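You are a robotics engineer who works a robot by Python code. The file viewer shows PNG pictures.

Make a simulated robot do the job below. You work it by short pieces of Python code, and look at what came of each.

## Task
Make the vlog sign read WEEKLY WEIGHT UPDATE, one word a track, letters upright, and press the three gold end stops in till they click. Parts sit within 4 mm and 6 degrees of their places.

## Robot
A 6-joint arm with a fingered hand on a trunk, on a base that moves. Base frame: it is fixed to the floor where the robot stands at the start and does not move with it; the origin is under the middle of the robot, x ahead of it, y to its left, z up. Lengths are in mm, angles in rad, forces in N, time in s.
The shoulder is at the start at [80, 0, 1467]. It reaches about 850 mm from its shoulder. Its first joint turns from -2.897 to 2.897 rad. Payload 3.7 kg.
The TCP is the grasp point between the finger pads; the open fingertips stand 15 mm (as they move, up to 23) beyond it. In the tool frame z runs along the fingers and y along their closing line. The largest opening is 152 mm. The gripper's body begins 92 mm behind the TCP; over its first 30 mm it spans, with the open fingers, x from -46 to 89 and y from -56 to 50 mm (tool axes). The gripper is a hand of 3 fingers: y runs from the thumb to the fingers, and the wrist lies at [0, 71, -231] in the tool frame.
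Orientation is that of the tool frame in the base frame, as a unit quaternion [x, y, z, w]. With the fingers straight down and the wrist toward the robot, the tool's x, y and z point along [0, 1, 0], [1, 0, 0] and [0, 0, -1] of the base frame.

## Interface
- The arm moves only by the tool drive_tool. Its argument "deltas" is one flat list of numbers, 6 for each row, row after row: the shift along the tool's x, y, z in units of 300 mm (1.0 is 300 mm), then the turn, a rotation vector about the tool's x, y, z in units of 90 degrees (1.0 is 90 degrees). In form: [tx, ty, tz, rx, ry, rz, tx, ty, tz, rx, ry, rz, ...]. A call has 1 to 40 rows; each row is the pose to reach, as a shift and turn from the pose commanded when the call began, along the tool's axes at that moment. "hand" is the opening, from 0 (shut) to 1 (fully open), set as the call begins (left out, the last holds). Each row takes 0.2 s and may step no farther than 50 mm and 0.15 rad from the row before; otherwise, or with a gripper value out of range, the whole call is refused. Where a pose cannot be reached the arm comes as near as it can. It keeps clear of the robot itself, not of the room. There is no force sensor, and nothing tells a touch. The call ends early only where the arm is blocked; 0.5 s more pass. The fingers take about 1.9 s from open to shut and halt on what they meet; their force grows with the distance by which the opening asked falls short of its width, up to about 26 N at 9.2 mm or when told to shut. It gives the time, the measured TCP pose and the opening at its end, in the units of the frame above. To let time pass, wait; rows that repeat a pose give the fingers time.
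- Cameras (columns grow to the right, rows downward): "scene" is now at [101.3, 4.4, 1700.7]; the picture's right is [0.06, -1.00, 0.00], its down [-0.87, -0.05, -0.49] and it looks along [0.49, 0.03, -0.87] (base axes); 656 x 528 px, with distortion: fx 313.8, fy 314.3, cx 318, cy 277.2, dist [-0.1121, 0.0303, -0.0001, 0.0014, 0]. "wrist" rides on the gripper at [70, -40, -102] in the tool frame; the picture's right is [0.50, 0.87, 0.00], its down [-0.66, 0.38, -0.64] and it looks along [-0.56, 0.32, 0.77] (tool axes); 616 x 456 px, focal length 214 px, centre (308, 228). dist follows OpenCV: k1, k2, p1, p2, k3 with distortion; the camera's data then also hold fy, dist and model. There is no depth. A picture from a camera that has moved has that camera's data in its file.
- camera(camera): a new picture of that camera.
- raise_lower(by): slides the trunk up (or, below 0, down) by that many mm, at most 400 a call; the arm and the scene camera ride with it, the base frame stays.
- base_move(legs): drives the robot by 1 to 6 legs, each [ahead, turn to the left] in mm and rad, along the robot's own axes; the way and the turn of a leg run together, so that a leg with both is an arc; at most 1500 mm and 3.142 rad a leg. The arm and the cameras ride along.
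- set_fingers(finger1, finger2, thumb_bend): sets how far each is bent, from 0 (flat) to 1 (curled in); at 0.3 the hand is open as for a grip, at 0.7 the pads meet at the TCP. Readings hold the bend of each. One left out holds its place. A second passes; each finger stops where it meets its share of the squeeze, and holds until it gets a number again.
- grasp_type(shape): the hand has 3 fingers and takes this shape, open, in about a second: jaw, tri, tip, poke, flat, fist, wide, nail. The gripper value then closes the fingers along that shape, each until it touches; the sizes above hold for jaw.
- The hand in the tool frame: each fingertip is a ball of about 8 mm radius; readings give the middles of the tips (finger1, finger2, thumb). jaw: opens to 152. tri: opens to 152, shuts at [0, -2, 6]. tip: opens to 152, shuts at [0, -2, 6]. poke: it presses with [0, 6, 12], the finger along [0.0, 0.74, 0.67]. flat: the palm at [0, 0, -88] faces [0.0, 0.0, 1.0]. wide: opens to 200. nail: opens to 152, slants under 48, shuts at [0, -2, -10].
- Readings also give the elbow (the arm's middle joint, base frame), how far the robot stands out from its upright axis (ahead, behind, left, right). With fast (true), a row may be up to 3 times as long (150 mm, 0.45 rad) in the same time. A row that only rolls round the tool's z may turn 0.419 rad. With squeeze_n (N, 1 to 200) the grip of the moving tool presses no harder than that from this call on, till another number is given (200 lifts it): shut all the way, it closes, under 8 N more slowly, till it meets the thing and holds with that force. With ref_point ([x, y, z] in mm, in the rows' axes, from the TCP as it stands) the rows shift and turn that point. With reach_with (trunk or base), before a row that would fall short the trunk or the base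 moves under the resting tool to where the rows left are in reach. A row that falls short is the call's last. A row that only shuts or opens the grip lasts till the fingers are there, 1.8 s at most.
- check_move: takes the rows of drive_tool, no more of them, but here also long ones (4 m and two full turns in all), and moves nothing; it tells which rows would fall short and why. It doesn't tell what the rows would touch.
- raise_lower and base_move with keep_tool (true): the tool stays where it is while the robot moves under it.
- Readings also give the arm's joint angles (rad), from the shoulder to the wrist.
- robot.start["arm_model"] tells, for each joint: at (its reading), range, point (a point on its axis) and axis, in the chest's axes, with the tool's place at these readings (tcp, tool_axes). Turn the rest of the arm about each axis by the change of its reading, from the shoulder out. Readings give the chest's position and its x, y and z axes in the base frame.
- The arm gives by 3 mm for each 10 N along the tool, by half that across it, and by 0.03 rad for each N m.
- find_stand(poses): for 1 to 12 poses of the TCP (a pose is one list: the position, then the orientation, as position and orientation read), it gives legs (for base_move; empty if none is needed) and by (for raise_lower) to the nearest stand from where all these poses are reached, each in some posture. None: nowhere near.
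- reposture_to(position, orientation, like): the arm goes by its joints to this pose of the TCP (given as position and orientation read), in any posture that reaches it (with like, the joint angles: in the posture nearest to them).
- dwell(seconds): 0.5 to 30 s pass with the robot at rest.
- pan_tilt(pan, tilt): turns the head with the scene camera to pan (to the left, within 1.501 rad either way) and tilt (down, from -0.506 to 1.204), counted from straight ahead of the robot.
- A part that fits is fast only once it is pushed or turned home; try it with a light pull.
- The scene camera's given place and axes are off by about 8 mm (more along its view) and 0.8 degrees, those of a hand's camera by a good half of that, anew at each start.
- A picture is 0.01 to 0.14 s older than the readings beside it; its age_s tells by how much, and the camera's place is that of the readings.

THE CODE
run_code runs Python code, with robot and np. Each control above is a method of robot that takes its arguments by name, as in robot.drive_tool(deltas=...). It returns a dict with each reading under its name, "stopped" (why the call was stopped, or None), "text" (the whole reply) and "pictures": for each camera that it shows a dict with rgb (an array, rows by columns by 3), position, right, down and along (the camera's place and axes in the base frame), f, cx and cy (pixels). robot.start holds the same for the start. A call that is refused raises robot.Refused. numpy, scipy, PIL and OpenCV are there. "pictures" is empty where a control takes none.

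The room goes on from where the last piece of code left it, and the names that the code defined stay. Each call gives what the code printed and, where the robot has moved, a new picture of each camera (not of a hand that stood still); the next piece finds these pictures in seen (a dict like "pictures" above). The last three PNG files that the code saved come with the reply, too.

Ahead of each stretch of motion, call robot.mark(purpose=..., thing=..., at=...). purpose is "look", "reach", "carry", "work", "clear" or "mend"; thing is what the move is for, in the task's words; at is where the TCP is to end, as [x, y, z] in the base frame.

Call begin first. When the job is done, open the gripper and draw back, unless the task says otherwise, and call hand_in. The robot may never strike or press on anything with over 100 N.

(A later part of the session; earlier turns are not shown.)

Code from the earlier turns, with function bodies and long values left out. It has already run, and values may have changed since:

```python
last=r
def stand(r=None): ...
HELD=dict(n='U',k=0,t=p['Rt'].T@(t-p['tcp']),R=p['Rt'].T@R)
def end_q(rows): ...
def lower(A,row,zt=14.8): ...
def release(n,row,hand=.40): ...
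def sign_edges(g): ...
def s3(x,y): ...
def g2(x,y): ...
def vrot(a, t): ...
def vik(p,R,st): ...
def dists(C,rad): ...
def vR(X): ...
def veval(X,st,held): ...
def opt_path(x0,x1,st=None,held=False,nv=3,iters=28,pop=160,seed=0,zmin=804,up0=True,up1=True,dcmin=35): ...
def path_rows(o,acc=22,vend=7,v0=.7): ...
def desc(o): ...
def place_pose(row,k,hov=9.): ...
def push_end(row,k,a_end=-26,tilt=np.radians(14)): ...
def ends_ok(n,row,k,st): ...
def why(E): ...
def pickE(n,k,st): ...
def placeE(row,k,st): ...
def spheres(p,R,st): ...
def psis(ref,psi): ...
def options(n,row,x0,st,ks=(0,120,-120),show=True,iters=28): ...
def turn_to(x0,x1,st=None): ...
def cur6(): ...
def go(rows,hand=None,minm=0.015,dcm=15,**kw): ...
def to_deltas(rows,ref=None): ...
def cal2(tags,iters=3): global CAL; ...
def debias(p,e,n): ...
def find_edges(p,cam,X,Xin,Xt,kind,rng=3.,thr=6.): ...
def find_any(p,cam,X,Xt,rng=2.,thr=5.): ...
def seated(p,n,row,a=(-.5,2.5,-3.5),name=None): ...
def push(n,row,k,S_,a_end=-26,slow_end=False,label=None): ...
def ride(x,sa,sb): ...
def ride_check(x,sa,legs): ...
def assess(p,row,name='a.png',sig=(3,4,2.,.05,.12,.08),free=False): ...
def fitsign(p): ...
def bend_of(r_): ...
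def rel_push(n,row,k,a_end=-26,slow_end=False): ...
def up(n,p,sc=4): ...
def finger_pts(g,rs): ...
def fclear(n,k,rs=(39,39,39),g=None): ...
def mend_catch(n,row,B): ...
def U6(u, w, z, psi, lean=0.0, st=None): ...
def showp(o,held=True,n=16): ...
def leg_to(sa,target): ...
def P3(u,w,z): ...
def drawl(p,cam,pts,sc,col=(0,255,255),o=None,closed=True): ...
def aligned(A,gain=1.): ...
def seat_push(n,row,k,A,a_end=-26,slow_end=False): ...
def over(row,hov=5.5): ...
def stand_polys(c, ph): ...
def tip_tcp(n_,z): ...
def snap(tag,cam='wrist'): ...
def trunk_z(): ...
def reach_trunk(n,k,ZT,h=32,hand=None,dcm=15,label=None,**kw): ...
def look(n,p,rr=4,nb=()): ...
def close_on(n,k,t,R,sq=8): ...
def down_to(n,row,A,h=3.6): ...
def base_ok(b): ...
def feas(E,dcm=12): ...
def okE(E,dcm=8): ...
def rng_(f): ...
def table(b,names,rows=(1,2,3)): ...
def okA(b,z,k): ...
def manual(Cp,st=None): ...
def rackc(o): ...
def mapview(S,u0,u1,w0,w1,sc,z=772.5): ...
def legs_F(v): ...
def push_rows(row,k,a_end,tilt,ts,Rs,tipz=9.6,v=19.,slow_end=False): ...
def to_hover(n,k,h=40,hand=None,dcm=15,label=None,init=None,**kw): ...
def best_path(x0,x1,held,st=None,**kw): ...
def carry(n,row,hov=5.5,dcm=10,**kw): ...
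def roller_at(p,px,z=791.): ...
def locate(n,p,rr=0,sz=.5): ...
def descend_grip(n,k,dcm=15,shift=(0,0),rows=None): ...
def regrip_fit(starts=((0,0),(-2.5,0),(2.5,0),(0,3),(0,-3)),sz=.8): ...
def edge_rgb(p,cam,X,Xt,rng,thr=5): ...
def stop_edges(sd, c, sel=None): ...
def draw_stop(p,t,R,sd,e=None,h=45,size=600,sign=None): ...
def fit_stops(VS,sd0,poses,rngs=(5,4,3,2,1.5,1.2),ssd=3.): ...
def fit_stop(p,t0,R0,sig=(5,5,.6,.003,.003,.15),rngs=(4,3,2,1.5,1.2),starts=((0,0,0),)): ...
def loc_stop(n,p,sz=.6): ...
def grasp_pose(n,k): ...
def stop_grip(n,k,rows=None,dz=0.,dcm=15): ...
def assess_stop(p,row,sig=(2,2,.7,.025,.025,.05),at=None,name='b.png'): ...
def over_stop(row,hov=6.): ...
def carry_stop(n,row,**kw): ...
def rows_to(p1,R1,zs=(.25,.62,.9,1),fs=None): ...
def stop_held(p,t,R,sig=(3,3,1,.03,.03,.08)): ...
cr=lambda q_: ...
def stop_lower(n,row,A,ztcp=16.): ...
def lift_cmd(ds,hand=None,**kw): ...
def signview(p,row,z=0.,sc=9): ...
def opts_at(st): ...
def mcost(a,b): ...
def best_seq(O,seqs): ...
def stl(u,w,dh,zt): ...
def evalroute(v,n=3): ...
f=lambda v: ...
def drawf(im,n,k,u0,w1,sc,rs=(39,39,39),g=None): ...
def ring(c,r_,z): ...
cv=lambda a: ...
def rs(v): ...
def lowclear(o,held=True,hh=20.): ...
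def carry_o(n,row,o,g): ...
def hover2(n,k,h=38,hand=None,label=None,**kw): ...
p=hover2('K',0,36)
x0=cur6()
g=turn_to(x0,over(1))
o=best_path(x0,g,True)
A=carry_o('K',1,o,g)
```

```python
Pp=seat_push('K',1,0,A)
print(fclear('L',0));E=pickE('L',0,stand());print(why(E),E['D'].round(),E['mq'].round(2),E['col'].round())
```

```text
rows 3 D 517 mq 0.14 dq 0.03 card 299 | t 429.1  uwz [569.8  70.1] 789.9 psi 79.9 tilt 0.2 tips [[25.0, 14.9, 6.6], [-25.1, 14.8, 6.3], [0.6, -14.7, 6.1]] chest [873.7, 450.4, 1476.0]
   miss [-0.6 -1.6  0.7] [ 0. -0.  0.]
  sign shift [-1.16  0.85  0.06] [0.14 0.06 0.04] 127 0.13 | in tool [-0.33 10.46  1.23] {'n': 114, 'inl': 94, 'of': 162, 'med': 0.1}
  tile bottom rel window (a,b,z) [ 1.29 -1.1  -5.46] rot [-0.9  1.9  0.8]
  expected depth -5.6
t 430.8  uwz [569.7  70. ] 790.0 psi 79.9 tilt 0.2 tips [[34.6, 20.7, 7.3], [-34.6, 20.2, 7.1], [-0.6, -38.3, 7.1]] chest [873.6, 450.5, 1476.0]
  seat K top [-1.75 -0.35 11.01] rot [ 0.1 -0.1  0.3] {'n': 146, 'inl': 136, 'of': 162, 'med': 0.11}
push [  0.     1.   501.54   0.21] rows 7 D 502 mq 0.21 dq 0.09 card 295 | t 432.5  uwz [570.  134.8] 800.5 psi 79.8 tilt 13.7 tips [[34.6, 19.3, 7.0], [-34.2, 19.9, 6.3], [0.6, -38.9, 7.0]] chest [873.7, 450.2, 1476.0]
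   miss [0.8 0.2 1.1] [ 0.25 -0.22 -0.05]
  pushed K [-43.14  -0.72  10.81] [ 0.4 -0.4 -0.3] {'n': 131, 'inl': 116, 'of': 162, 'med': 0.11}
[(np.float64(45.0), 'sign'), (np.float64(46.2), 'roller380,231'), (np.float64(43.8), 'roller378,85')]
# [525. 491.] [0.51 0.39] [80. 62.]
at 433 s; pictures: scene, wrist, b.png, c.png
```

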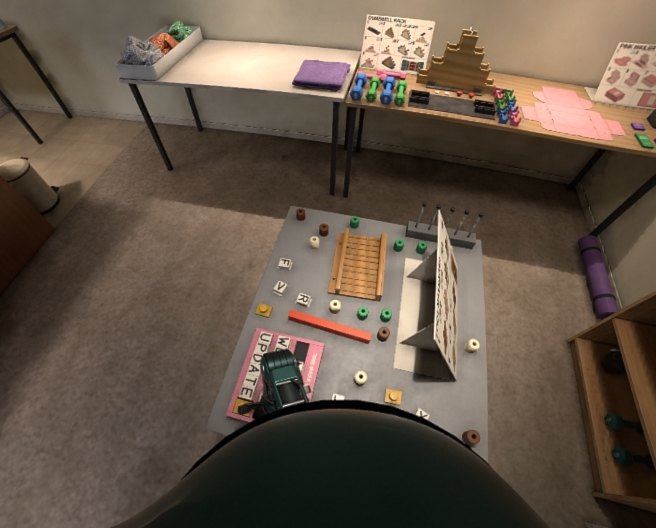

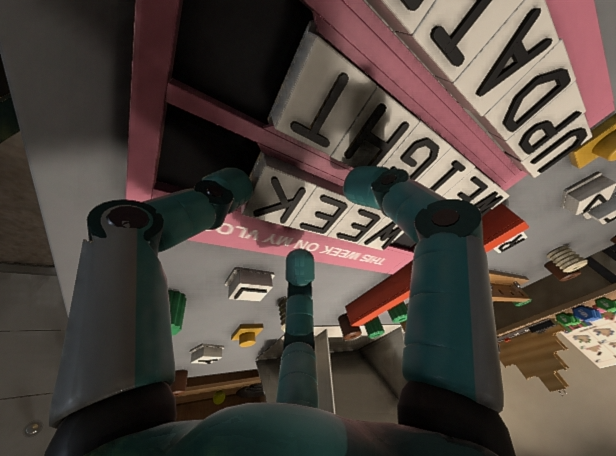

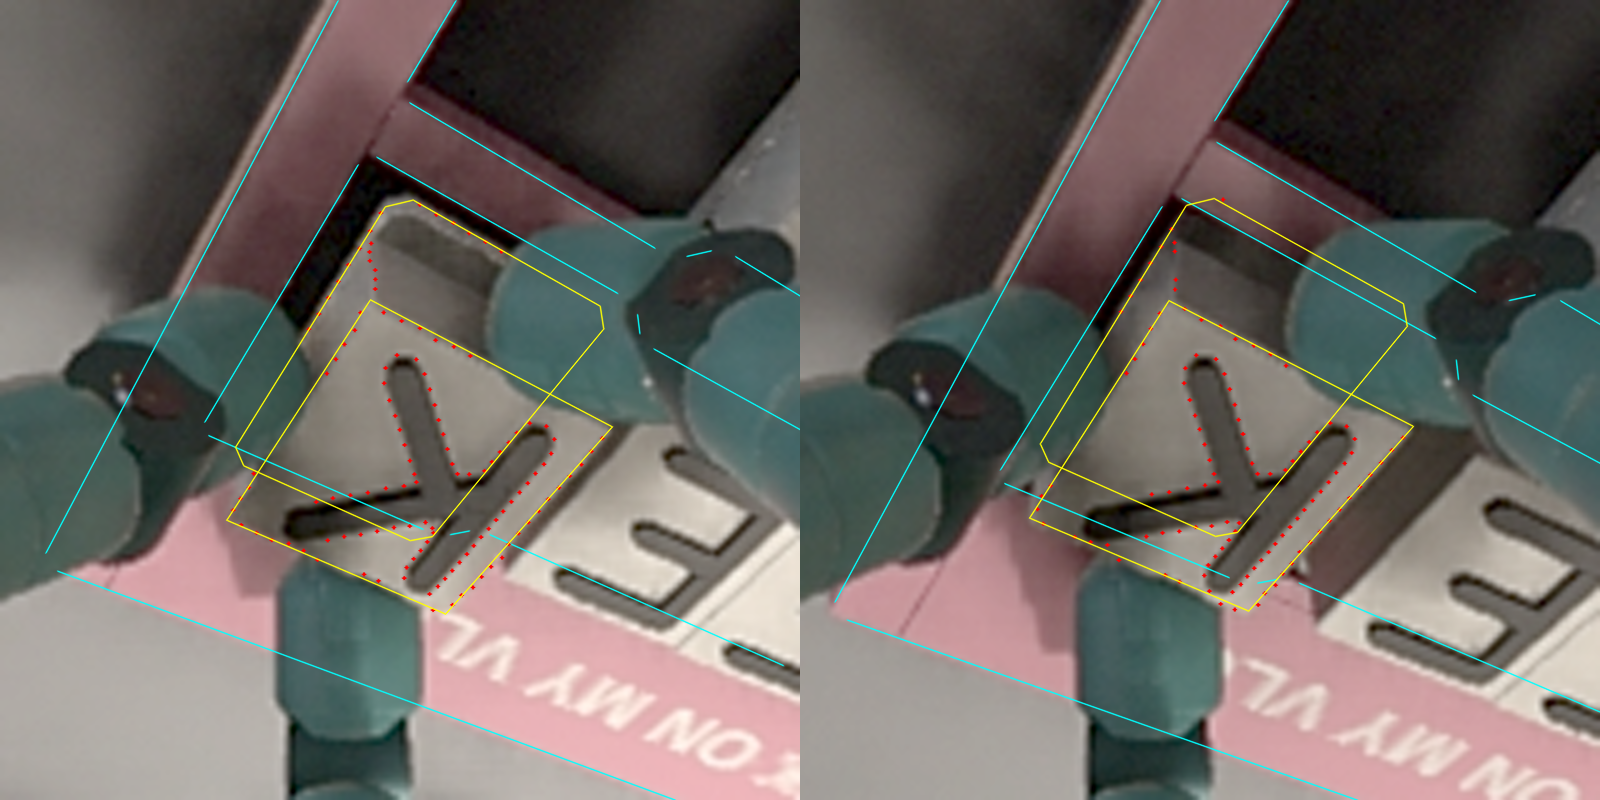

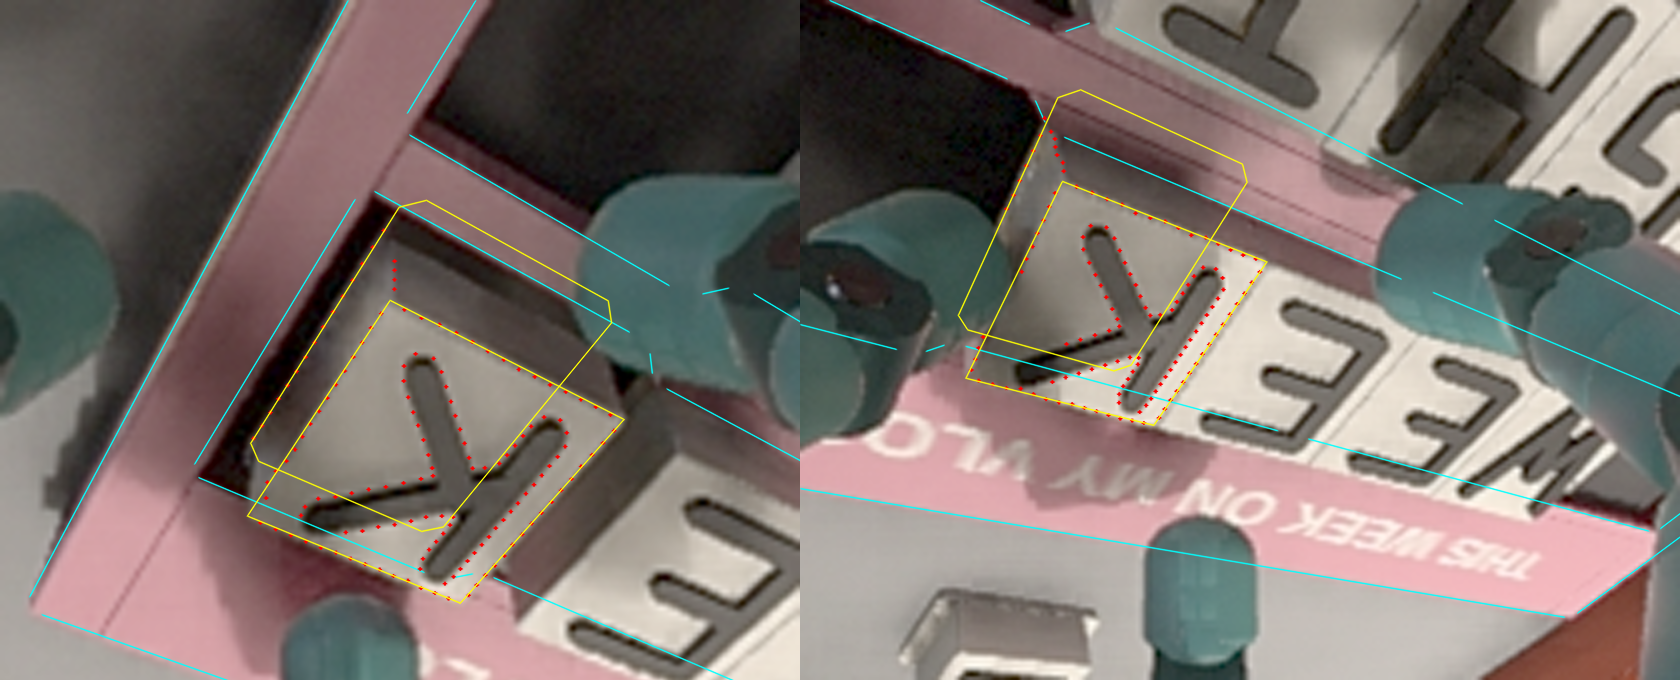

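```python
p=hover2('L',0,36);info=look('L',p,rr=4);print(fclear('L',0))
```

```text
T 12 pen 0.0 card 188 col 56 mq 0.06 D 501 tilt 14 turn 87
(np.float64(22.2), 'L')
rows 15 D 498 mq 0.06 dq 0.17 card 188 | t 436.0  uwz [425.7 157.4] 809.2 psi 166.6 tilt 0.3 tips [[34.6, 19.3, 7.0], [-34.2, 19.9, 6.3], [0.6, -38.9, 7.0]] chest [873.6, 450.4, 1476.0]
   miss [0.2 1.7 0.2] [-0.05  0.25 -0.01]
   L uw [433.3 158.4] yaw 166.9 z 772.5 moved [-0.3  1.1] 0.3 80 90 0.12
[(np.float64(45.7), 'sign'), (np.float64(46.4), 'roller380,231'), (np.float64(43.1), 'roller378,85')]
at 436 s; pictures: scene, wrist, a.png
```

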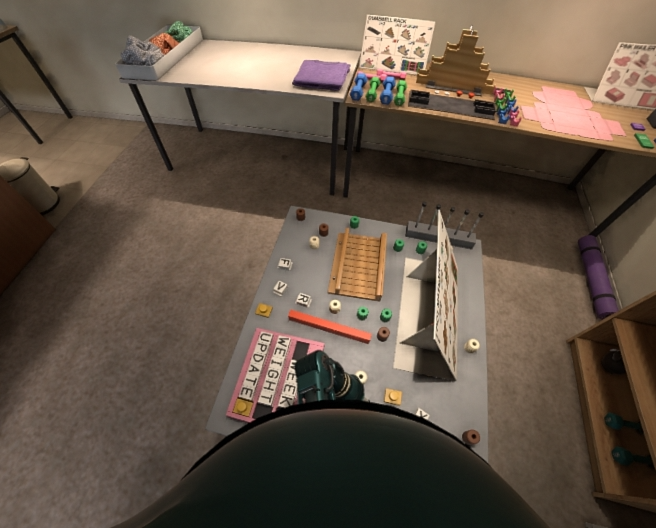

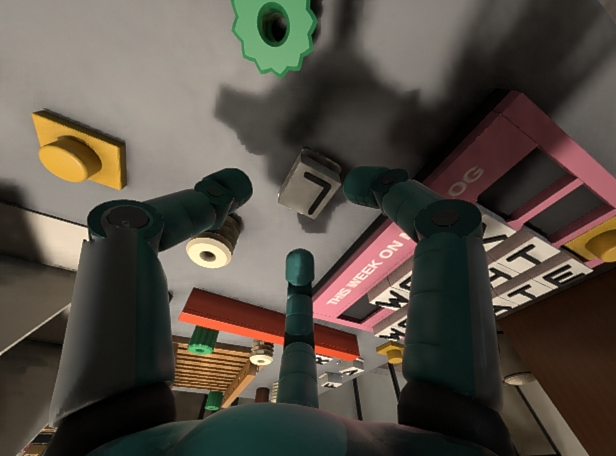

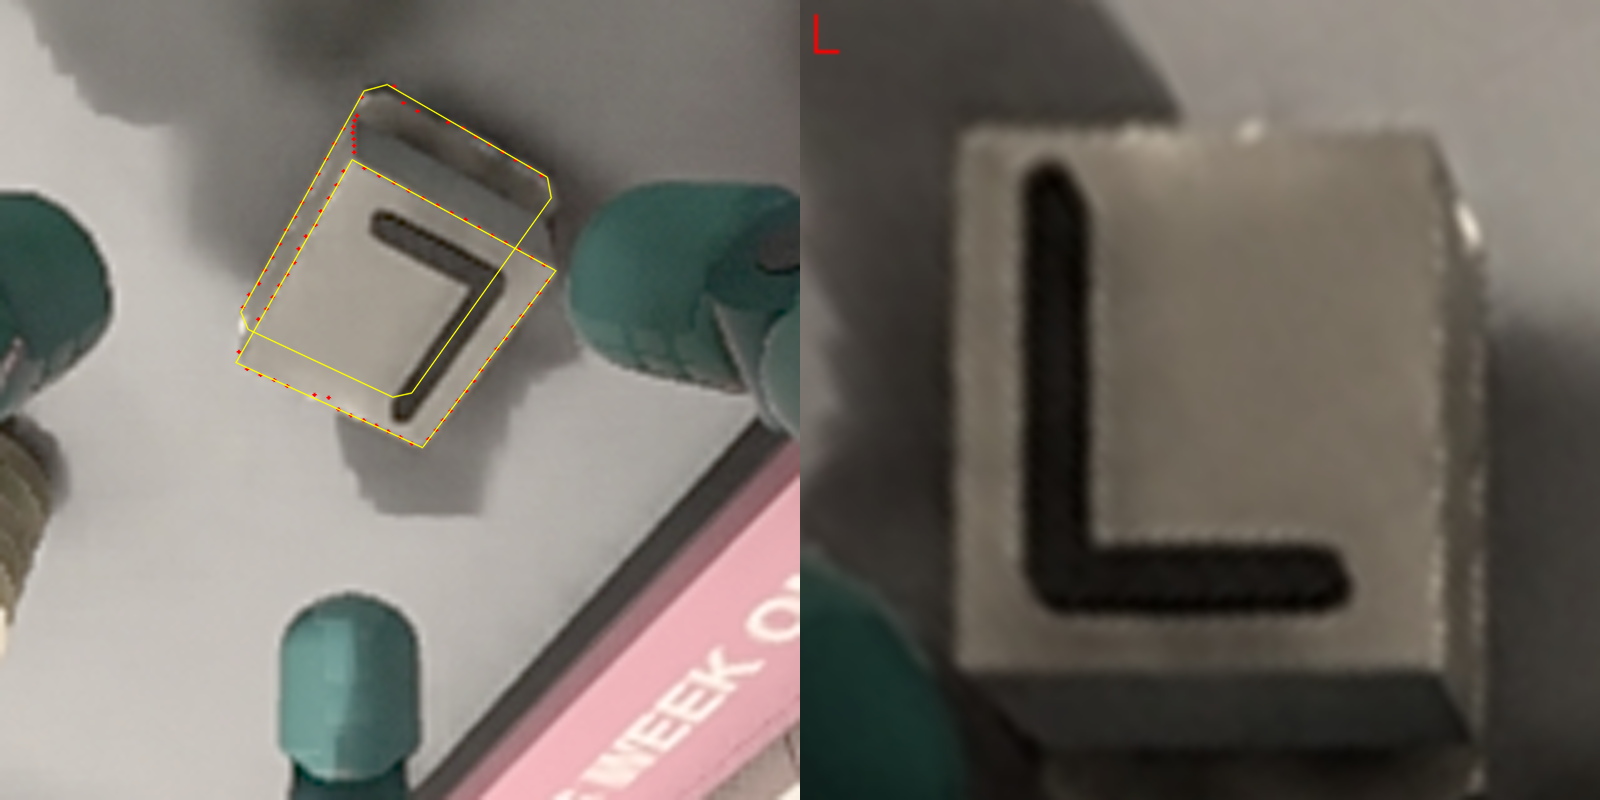

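```python
descend_grip('L',0);print(HELD['ok'],last['fingertips']);assert HELD['ok']
x0=cur6();g=turn_to(x0,over(1));o=best_path(x0,g,True);print(lowclear(o));showp(o,True,10)
```

```text
rows 4 D 524 mq 0.42 dq 0.07 card 194 | t 437.3  uwz [424.9 159.6] 772.9 psi 166.5 tilt 0.2 tips [[34.6, 19.3, 7.0], [-34.2, 19.9, 6.3], [0.6, -38.9, 7.0]] chest [873.7, 450.5, 1476.0]
   miss [-0.6 -1.4 -0.1] [-0.14  0.18 -0.38]
   L uw [432.5 159.6] yaw 167.1 z 773.3 moved [-1. -1.] 0.2 76 88 0.16
   in hand: ahead 7.6 side 0.3 z -0.4 letter 56
t 438.6  uwz [424.8 159.6] 772.9 psi 166.5 tilt 0.2 tips [[23.3, 14.1, 6.3], [-25.1, 15.1, 6.6], [-0.2, -18.8, 3.5]] chest [873.7, 450.6, 1476.0]
t 439.5  uwz [424.7 159.7] 773.0 psi 166.5 tilt 0.2 tips [[23.3, 14.1, 6.3], [-25.1, 15.1, 6.6], [0.5, -18.0, 4.5]] chest [873.6, 450.5, 1476.0]
held [-1.87  6.65 -0.87] ahead 6.6 moved [1.1 2.3 0.6] [-0.5  1.3  0.1] {'n': 117, 'inl': 109, 'of': 150, 'med': 0.13} r [27.2 29.3 18. ] rc 15.5
True [[23.3, 14.1, 6.3], [-25.1, 15.1, 6.6], [0.5, -18.0, 4.5]]
T 13 pen 0.0 card 190 col 41 mq 0.06 D 525 tilt 14 turn -88
(np.float64(38.9), 'roller380,231')
[425. 160.] 773 psi 167 tilt 0 [-0.17 -0.11  1.3  -0.65 -1.49 -1.06] D 525 dc 204 col 80 elz 1133 r 228
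[430. 157.] 821 psi 163 tilt 1 [-0.18 -0.17  1.56 -0.63 -1.68 -1.12] D 480 dc 190 col 58 elz 1134 r 226
[446. 150.] 833 psi 154 tilt 4 [-0.22 -0.2   1.64 -0.55 -1.78 -0.95] D 465 dc 204 col 49 elz 1135 r 221
[472. 139.] 833 psi 142 tilt 9 [-0.3  -0.22  1.67 -0.42 -1.86 -0.67] D 460 dc 232 col 44 elz 1135 r 216
[506. 125.] 834 psi 128 tilt 12 [-0.41 -0.23  1.69 -0.23 -1.92 -0.3 ] D 456 dc 267 col 41 elz 1136 r 212
[540. 104.] 834 psi 114 tilt 14 [-0.53 -0.24  1.7  -0.01 -1.93  0.09] D 454 dc 298 col 42 elz 1136 r 211
[568.  79.] 832 psi 100 tilt 12 [-0.63 -0.23  1.69  0.2  -1.91  0.43] D 456 dc 327 col 47 elz 1136 r 213
[577.  69.] 831 psi 89 tilt 7 [-0.6  -0.19  1.65  0.34 -1.92  0.61] D 465 dc 323 col 56 elz 1134 r 224
[573.  72.] 823 psi 81 tilt 2 [-0.52 -0.14  1.55  0.4  -1.94  0.66] D 484 dc 305 col 71 elz 1133 r 240
[572.  73.] 799 psi 79 tilt 0 [-0.49 -0.1   1.4   0.41 -1.87  0.64] D 510 dc 298 col 84 elz 1133 r 245
at 440 s; pictures: scene, wrist, a.png
```

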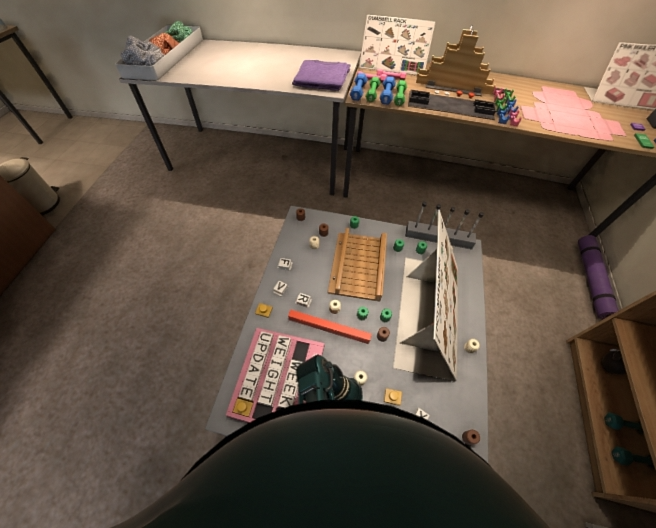

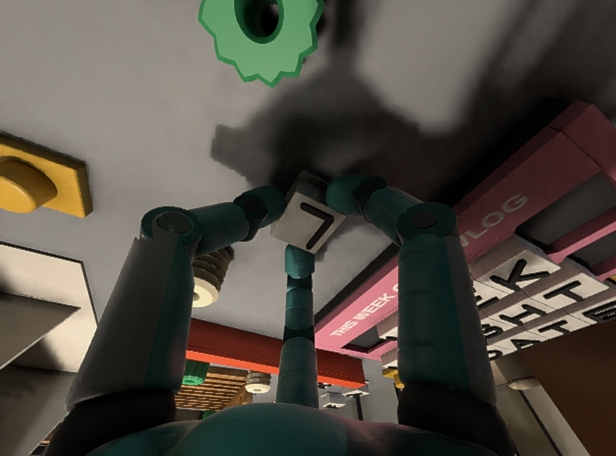

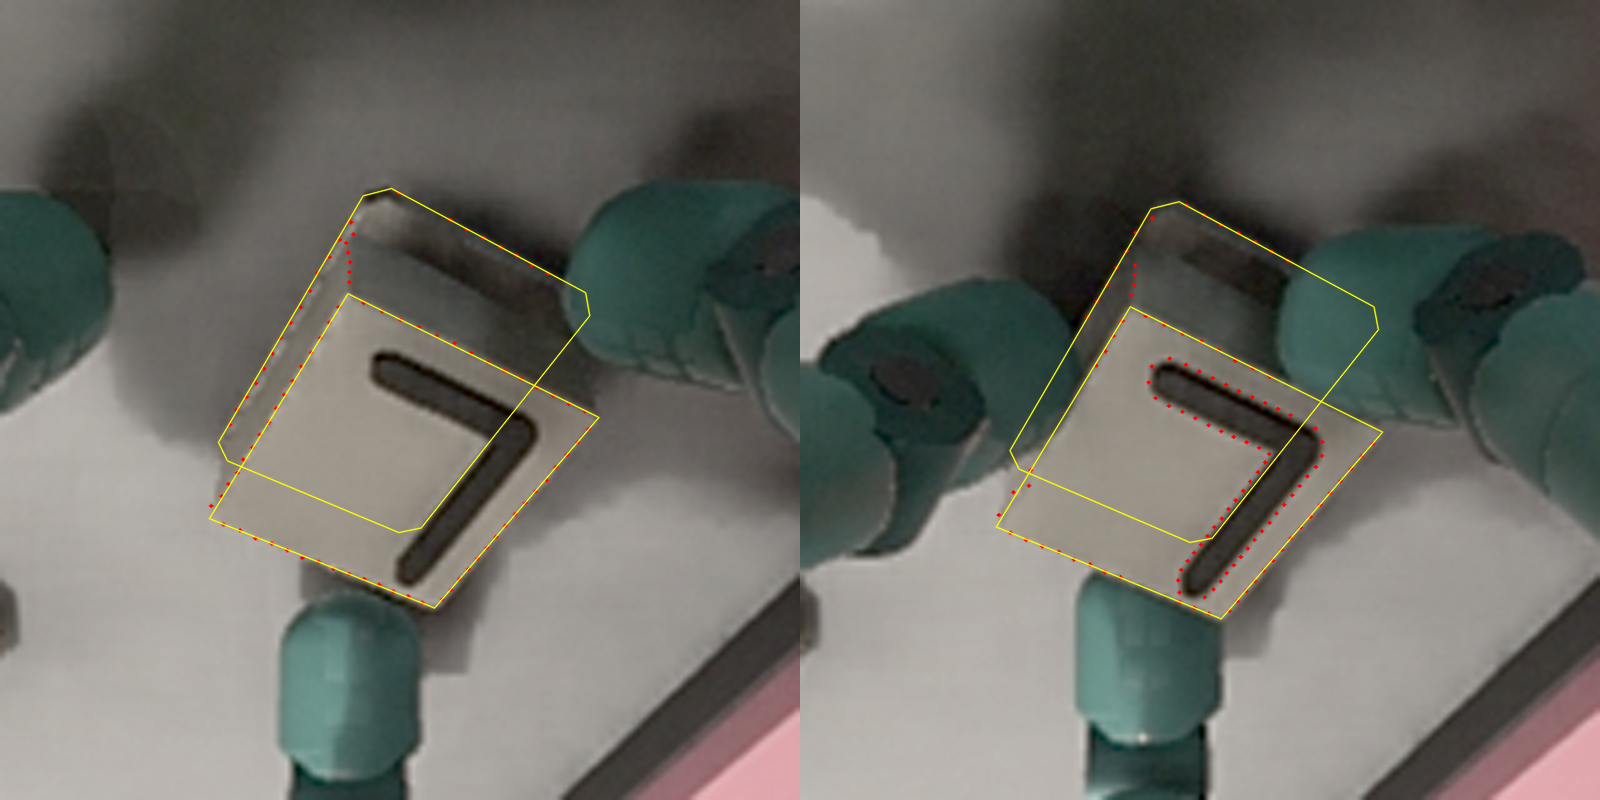

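```python
A=carry_o('L',1,o,g)
```

```text
rows 16 D 512 mq 0.06 dq 0.19 card 190 | t 443.2  uwz [572.7  71.9] 798.5 psi 78.9 tilt 0.3 tips [[23.3, 14.1, 6.3], [-25.1, 15.1, 6.6], [0.1, -17.1, 4.7]] chest [873.6, 450.8, 1476.0]
   miss [ 1.   0.6 -0. ] [-0.03 -0.34  0.11]
  sign shift [ 0.02 -0.69 -0.15] [ 0.26  0.05 -0.01] 125 0.13 | in tool [-1.81  6.85 -0.82] {'n': 114, 'inl': 98, 'of': 150, 'med': 0.12}
  tile bottom rel window (a,b,z) [ 1.91 -0.85  5.29] rot [-1.3  1.8  0.1]
at 443 s; pictures: scene, wrist, b.png
```

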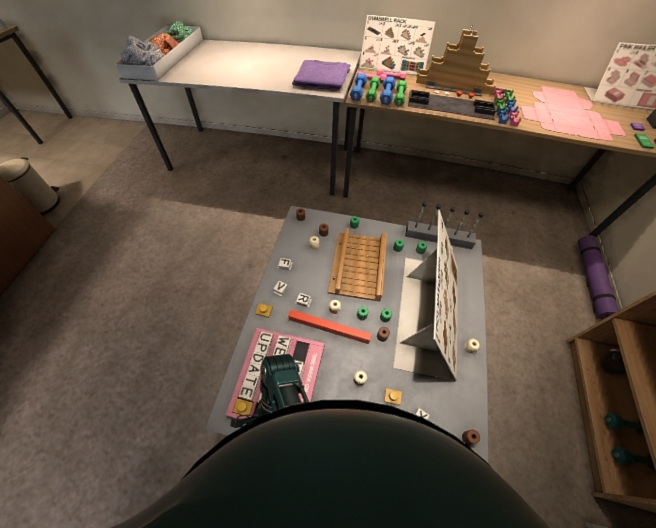

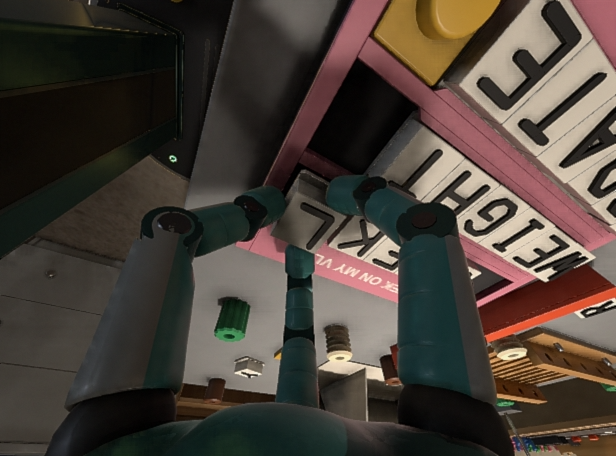

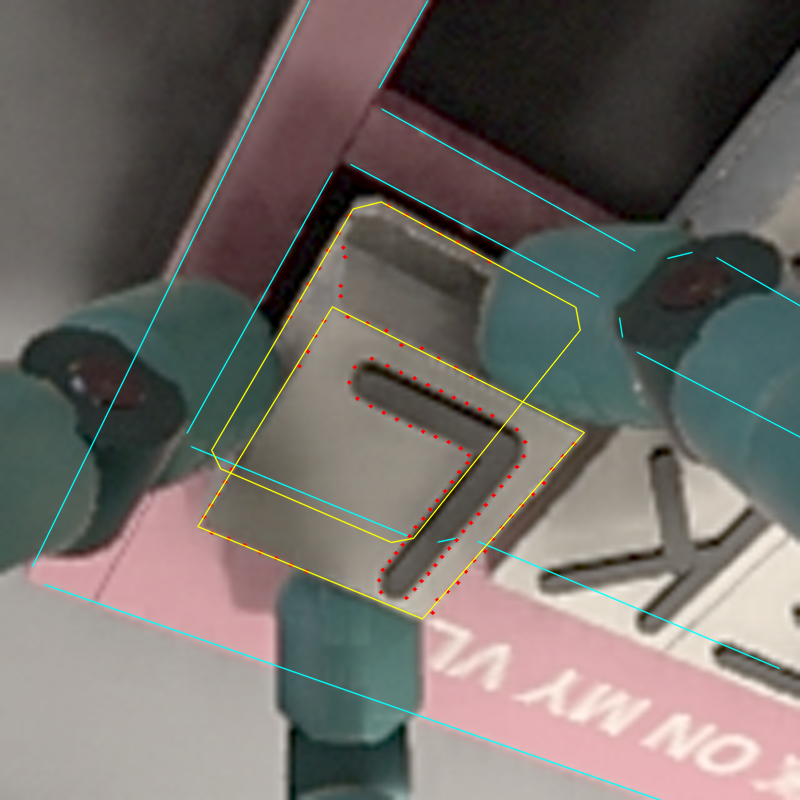

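```python
Pp=seat_push('L',1,0,A)
print(fclear('Y',0));E=pickE('Y',0,stand());print(why(E),E['D'].round(),E['mq'].round(2),E['col'].round(),E['dc'].round())
```

```text
rows 1 D 512 mq 0.15 dq 0.02 card 297 | t 443.9  uwz [572.   71.5] 796.7 psi 79.0 tilt 0.4 tips [[23.3, 14.1, 6.3], [-25.1, 15.1, 6.6], [0.1, -17.1, 4.7]] chest [873.6, 450.5, 1476.0]
   miss [-0.1  0.3  0.7] [ 0.11 -0.01  0.11]
  sign shift [ 0.37 -0.78  0.98] [ 0.24 -0.01  0.02] 128 0.11 | in tool [-1.83  6.85 -0.81] {'n': 115, 'inl': 103, 'of': 150, 'med': 0.13}
  tile bottom rel window (a,b,z) [ 1.99 -0.1   2.35] rot [-1.3  1.8  0.2]
rows 3 D 517 mq 0.15 dq 0.02 card 297 | t 444.8  uwz [571.7  71.1] 790.3 psi 79.0 tilt 0.3 tips [[23.3, 14.1, 6.3], [-25.1, 15.1, 6.6], [0.1, -17.1, 4.7]] chest [873.7, 450.5, 1476.0]
   miss [-0.3  0.5 -0.1] [-0.11  0.01 -0.  ]
  sign shift [ 0.04 -0.2   1.01] [0.27 0.04 0.02] 134 0.11 | in tool [-2.21  7.09 -0.35] {'n': 116, 'inl': 97, 'of': 150, 'med': 0.14}
  tile bottom rel window (a,b,z) [ 2.52  0.17 -4.55] rot [-0.7  1.8  0.1]
  expected depth -3.9
t 446.2  uwz [571.7  71.5] 790.6 psi 79.0 tilt 0.3 tips [[34.6, 19.8, 6.3], [-34.8, 20.4, 7.7], [0.1, -38.0, 6.1]] chest [873.6, 450.5, 1476.0]
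  seat L top [-0.79  0.12 10.79] rot [-0.1 -0.3 -0.2] {'n': 136, 'inl': 123, 'of': 150, 'med': 0.1}
push [  0.     1.   500.21   0.21] rows 7 D 500 mq 0.21 dq 0.10 card 295 | t 447.9  uwz [569.7 133.6] 799.6 psi 79.0 tilt 13.7 tips [[33.7, 19.2, 7.3], [-34.2, 19.1, 6.3], [0.5, -39.4, 5.8]] chest [873.7, 450.2, 1476.0]
   miss [ 0.2  1.  -0.9] [0.28 0.01 0.03]
  pushed L [-43.48   0.15  10.6 ] [ 0.6 -0.8  0. ] {'n': 125, 'inl': 105, 'of': 150, 'med': 0.12}
[(np.float64(47.9), 'st1'), (np.float64(49.2), 'st1'), (np.float64(60.4), 'roller53,147')]
# [561. 529.] [0.88 0.75] [110. 103.] [45. 47.]
at 448 s; pictures: scene, wrist, b.png, c.png
```

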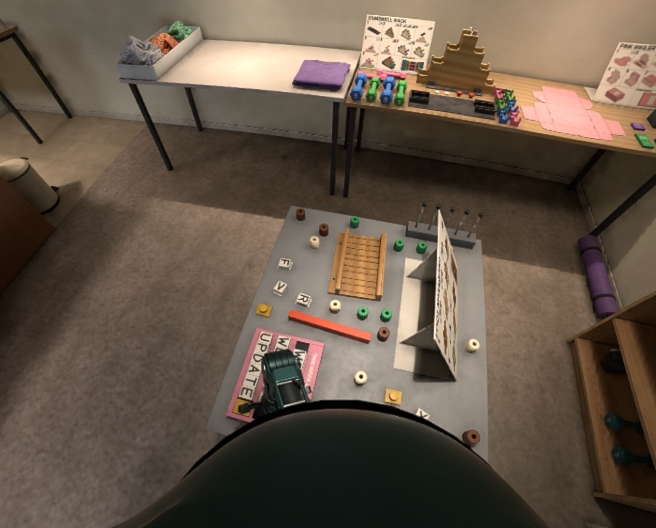

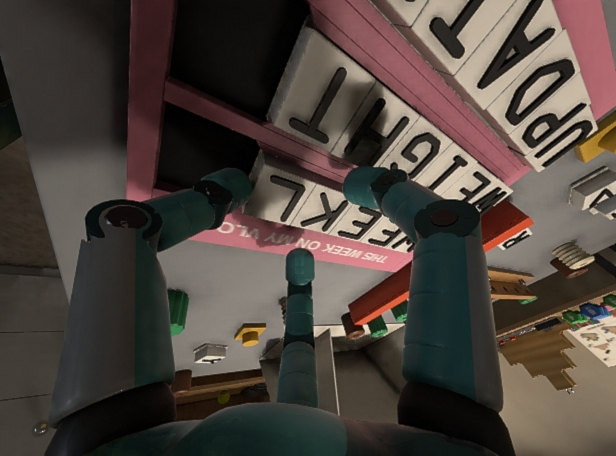

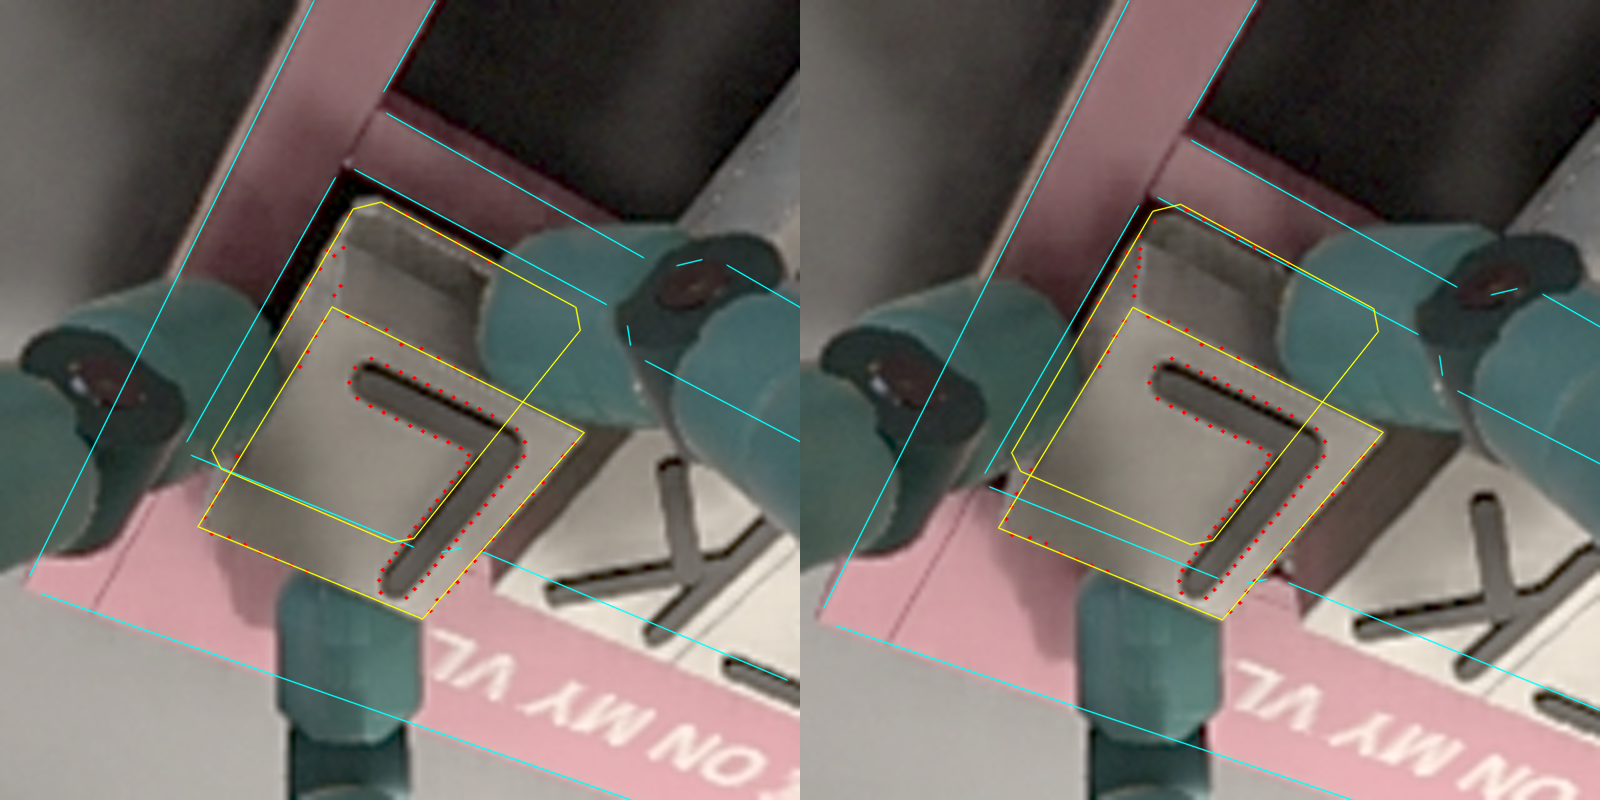

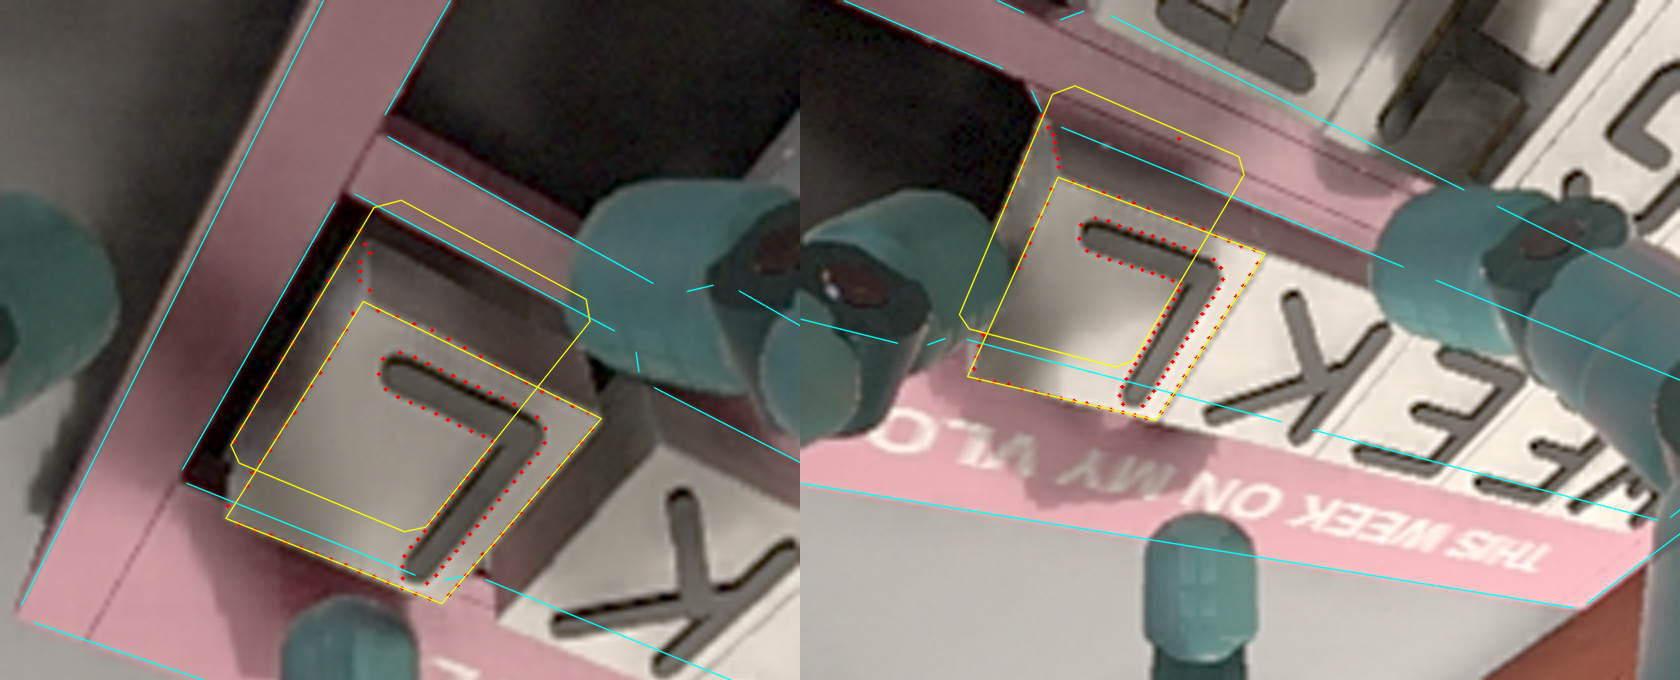

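```python
p=hover2('Y',0,36);info=look('Y',p,rr=4);print(fclear('Y',0))
```

```text
T 10 pen 0.0 card 46 col 54 mq 0.07 D 531 tilt 14 turn 67
(np.float64(17.5), 'roller378,85')
rows 12 D 531 mq 0.07 dq 0.26 card 46 | t 450.7  uwz [189.5 166.7] 811.8 psi 146.6 tilt 0.2 tips [[33.7, 19.2, 7.3], [-34.2, 19.1, 6.3], [0.5, -39.4, 5.8]] chest [873.5, 450.4, 1476.0]
   miss [ 0.  -0.9  2.8] [-0.16  0.05  0.16]
   Y uw [197.3 169.8] yaw 146.6 z 772.8 moved [ 0.4 -0.9] 0.2 70 93 0.17
[(np.float64(47.1), 'st1'), (np.float64(48.5), 'st1'), (np.float64(60.8), 'roller53,147')]
at 451 s; pictures: scene, wrist, a.png
```

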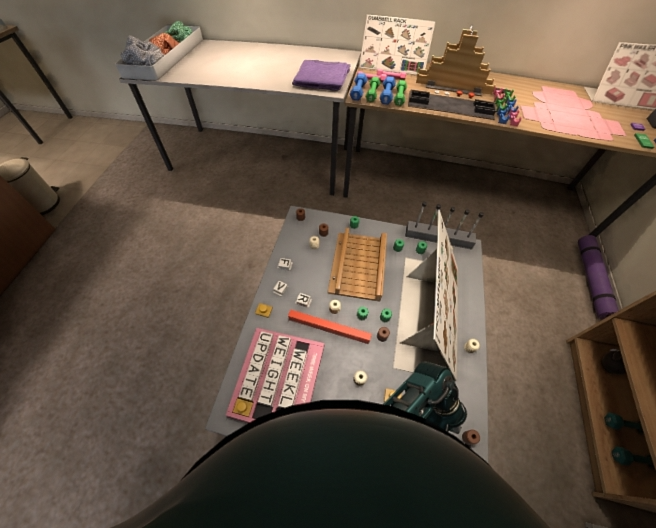

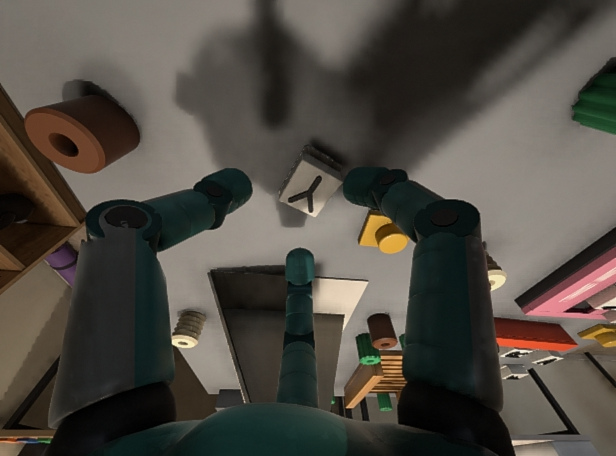

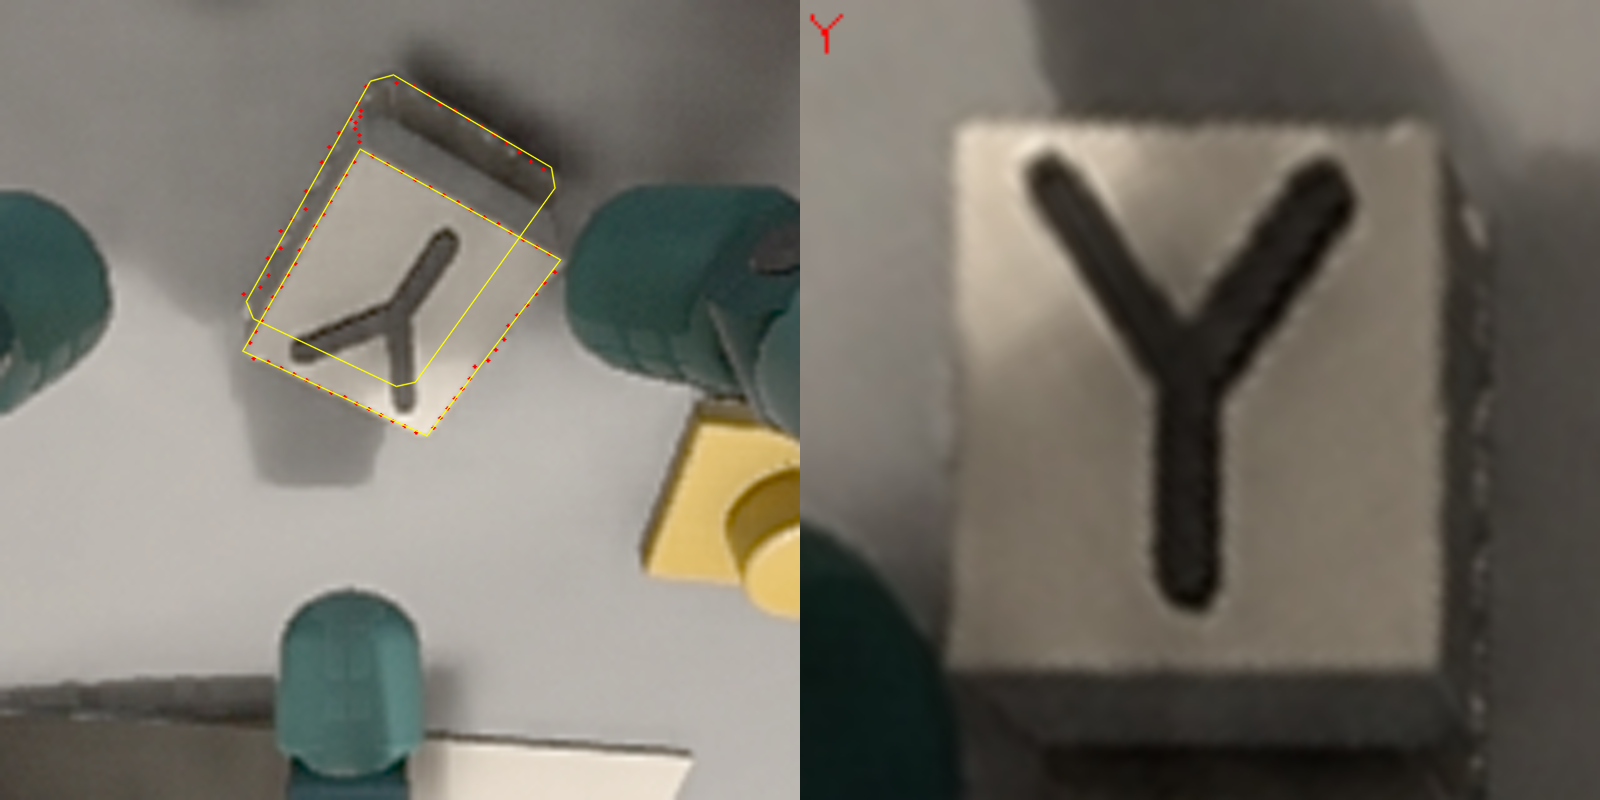

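```python
descend_grip('Y',0);print(HELD['ok'],last['fingertips']);assert HELD['ok']
x0=cur6();g=turn_to(x0,over(1));o=best_path(x0,g,True);print(lowclear(o));showp(o,True,12)
```

```text
rows 4 D 561 mq 0.78 dq 0.09 card 43 | t 451.9  uwz [189.8 167.7] 770.2 psi 146.4 tilt 0.2 tips [[33.7, 19.2, 7.3], [-34.2, 19.1, 6.3], [0.5, -39.4, 5.8]] chest [873.5, 450.5, 1476.0]
   miss [-0.3 -1.  -2.8] [-0.16  0.05 -0.23]
   Y uw [197.2 169.1] yaw 146.1 z 772.6 moved [0.1 0.6] -0.5 73 86 0.19
   in hand: ahead 7.4 side 1.5 z -2.4 letter 52
t 452.9  uwz [188.5 166.5] 772.5 psi 146.4 tilt 0.3 tips [[23.8, 14.4, 7.0], [-24.6, 14.7, 5.8], [-0.5, -19.6, 3.4]] chest [873.2, 450.3, 1476.0]
t 453.9  uwz [188.5 166.5] 772.9 psi 146.4 tilt 0.3 tips [[25.0, 13.5, 6.4], [-25.8, 14.7, 7.8], [0.5, -18.5, 7.6]] chest [873.6, 450.6, 1476.0]
held [-1.23  6.43  0.15] ahead 6.4 moved [2.6 2.2 0.2] [-0.1  2.1  0. ] {'n': 113, 'inl': 96, 'of': 146, 'med': 0.14} r [28.4 29.7 18.5] rc 15.7
True [[25.0, 13.5, 6.4], [-25.8, 14.7, 7.8], [0.5, -18.5, 7.6]]
T 11 pen 0.0 card 44 col 40 mq 0.06 D 561 tilt 15 turn -67
(np.float64(30.1), 'roller380,231')
[188. 166.] 773 psi 146 tilt 0 [ 0.75  0.12  1.03 -0.77 -1.12 -1.44] D 561 dc 45 col 110 elz 1142 r 302
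[197. 167.] 815 psi 145 tilt 1 [ 0.73  0.05  1.3  -0.72 -1.3  -1.54] D 524 dc 47 col 102 elz 1137 r 299
[222. 169.] 832 psi 140 tilt 2 [ 0.66 -0.    1.43 -0.69 -1.44 -1.47] D 504 dc 56 col 98 elz 1135 r 289
[264. 170.] 832 psi 132 tilt 4 [ 0.54 -0.05  1.49 -0.64 -1.58 -1.27] D 494 dc 71 col 94 elz 1134 r 274
[320. 170.] 832 psi 123 tilt 7 [ 0.38 -0.1   1.55 -0.54 -1.73 -0.99] D 482 dc 102 col 83 elz 1133 r 257
[387. 166.] 833 psi 112 tilt 10 [ 0.18 -0.15  1.62 -0.36 -1.87 -0.63] D 471 dc 149 col 66 elz 1133 r 240
[450. 154.] 833 psi 101 tilt 13 [-0.02 -0.19  1.66 -0.13 -1.93 -0.23] D 462 dc 197 col 52 elz 1134 r 227
[506. 134.] 834 psi 91 tilt 15 [-0.22 -0.23  1.7   0.1  -1.91  0.15] D 455 dc 240 col 41 elz 1136 r 215
[544. 113.] 833 psi 84 tilt 13 [-0.37 -0.22  1.69  0.25 -1.88  0.43] D 457 dc 271 col 44 elz 1135 r 216
[561.  92.] 831 psi 81 tilt 7 [-0.44 -0.18  1.63  0.35 -1.93  0.58] D 469 dc 288 col 59 elz 1134 r 230
[569.  78.] 821 psi 80 tilt 2 [-0.48 -0.13  1.53  0.4  -1.94  0.64] D 487 dc 296 col 73 elz 1133 r 242
[571.  73.] 800 psi 80 tilt 0 [-0.49 -0.1   1.4   0.4  -1.88  0.63] D 509 dc 298 col 84 elz 1133 r 246
at 454 s; pictures: scene, wrist, a.png
```

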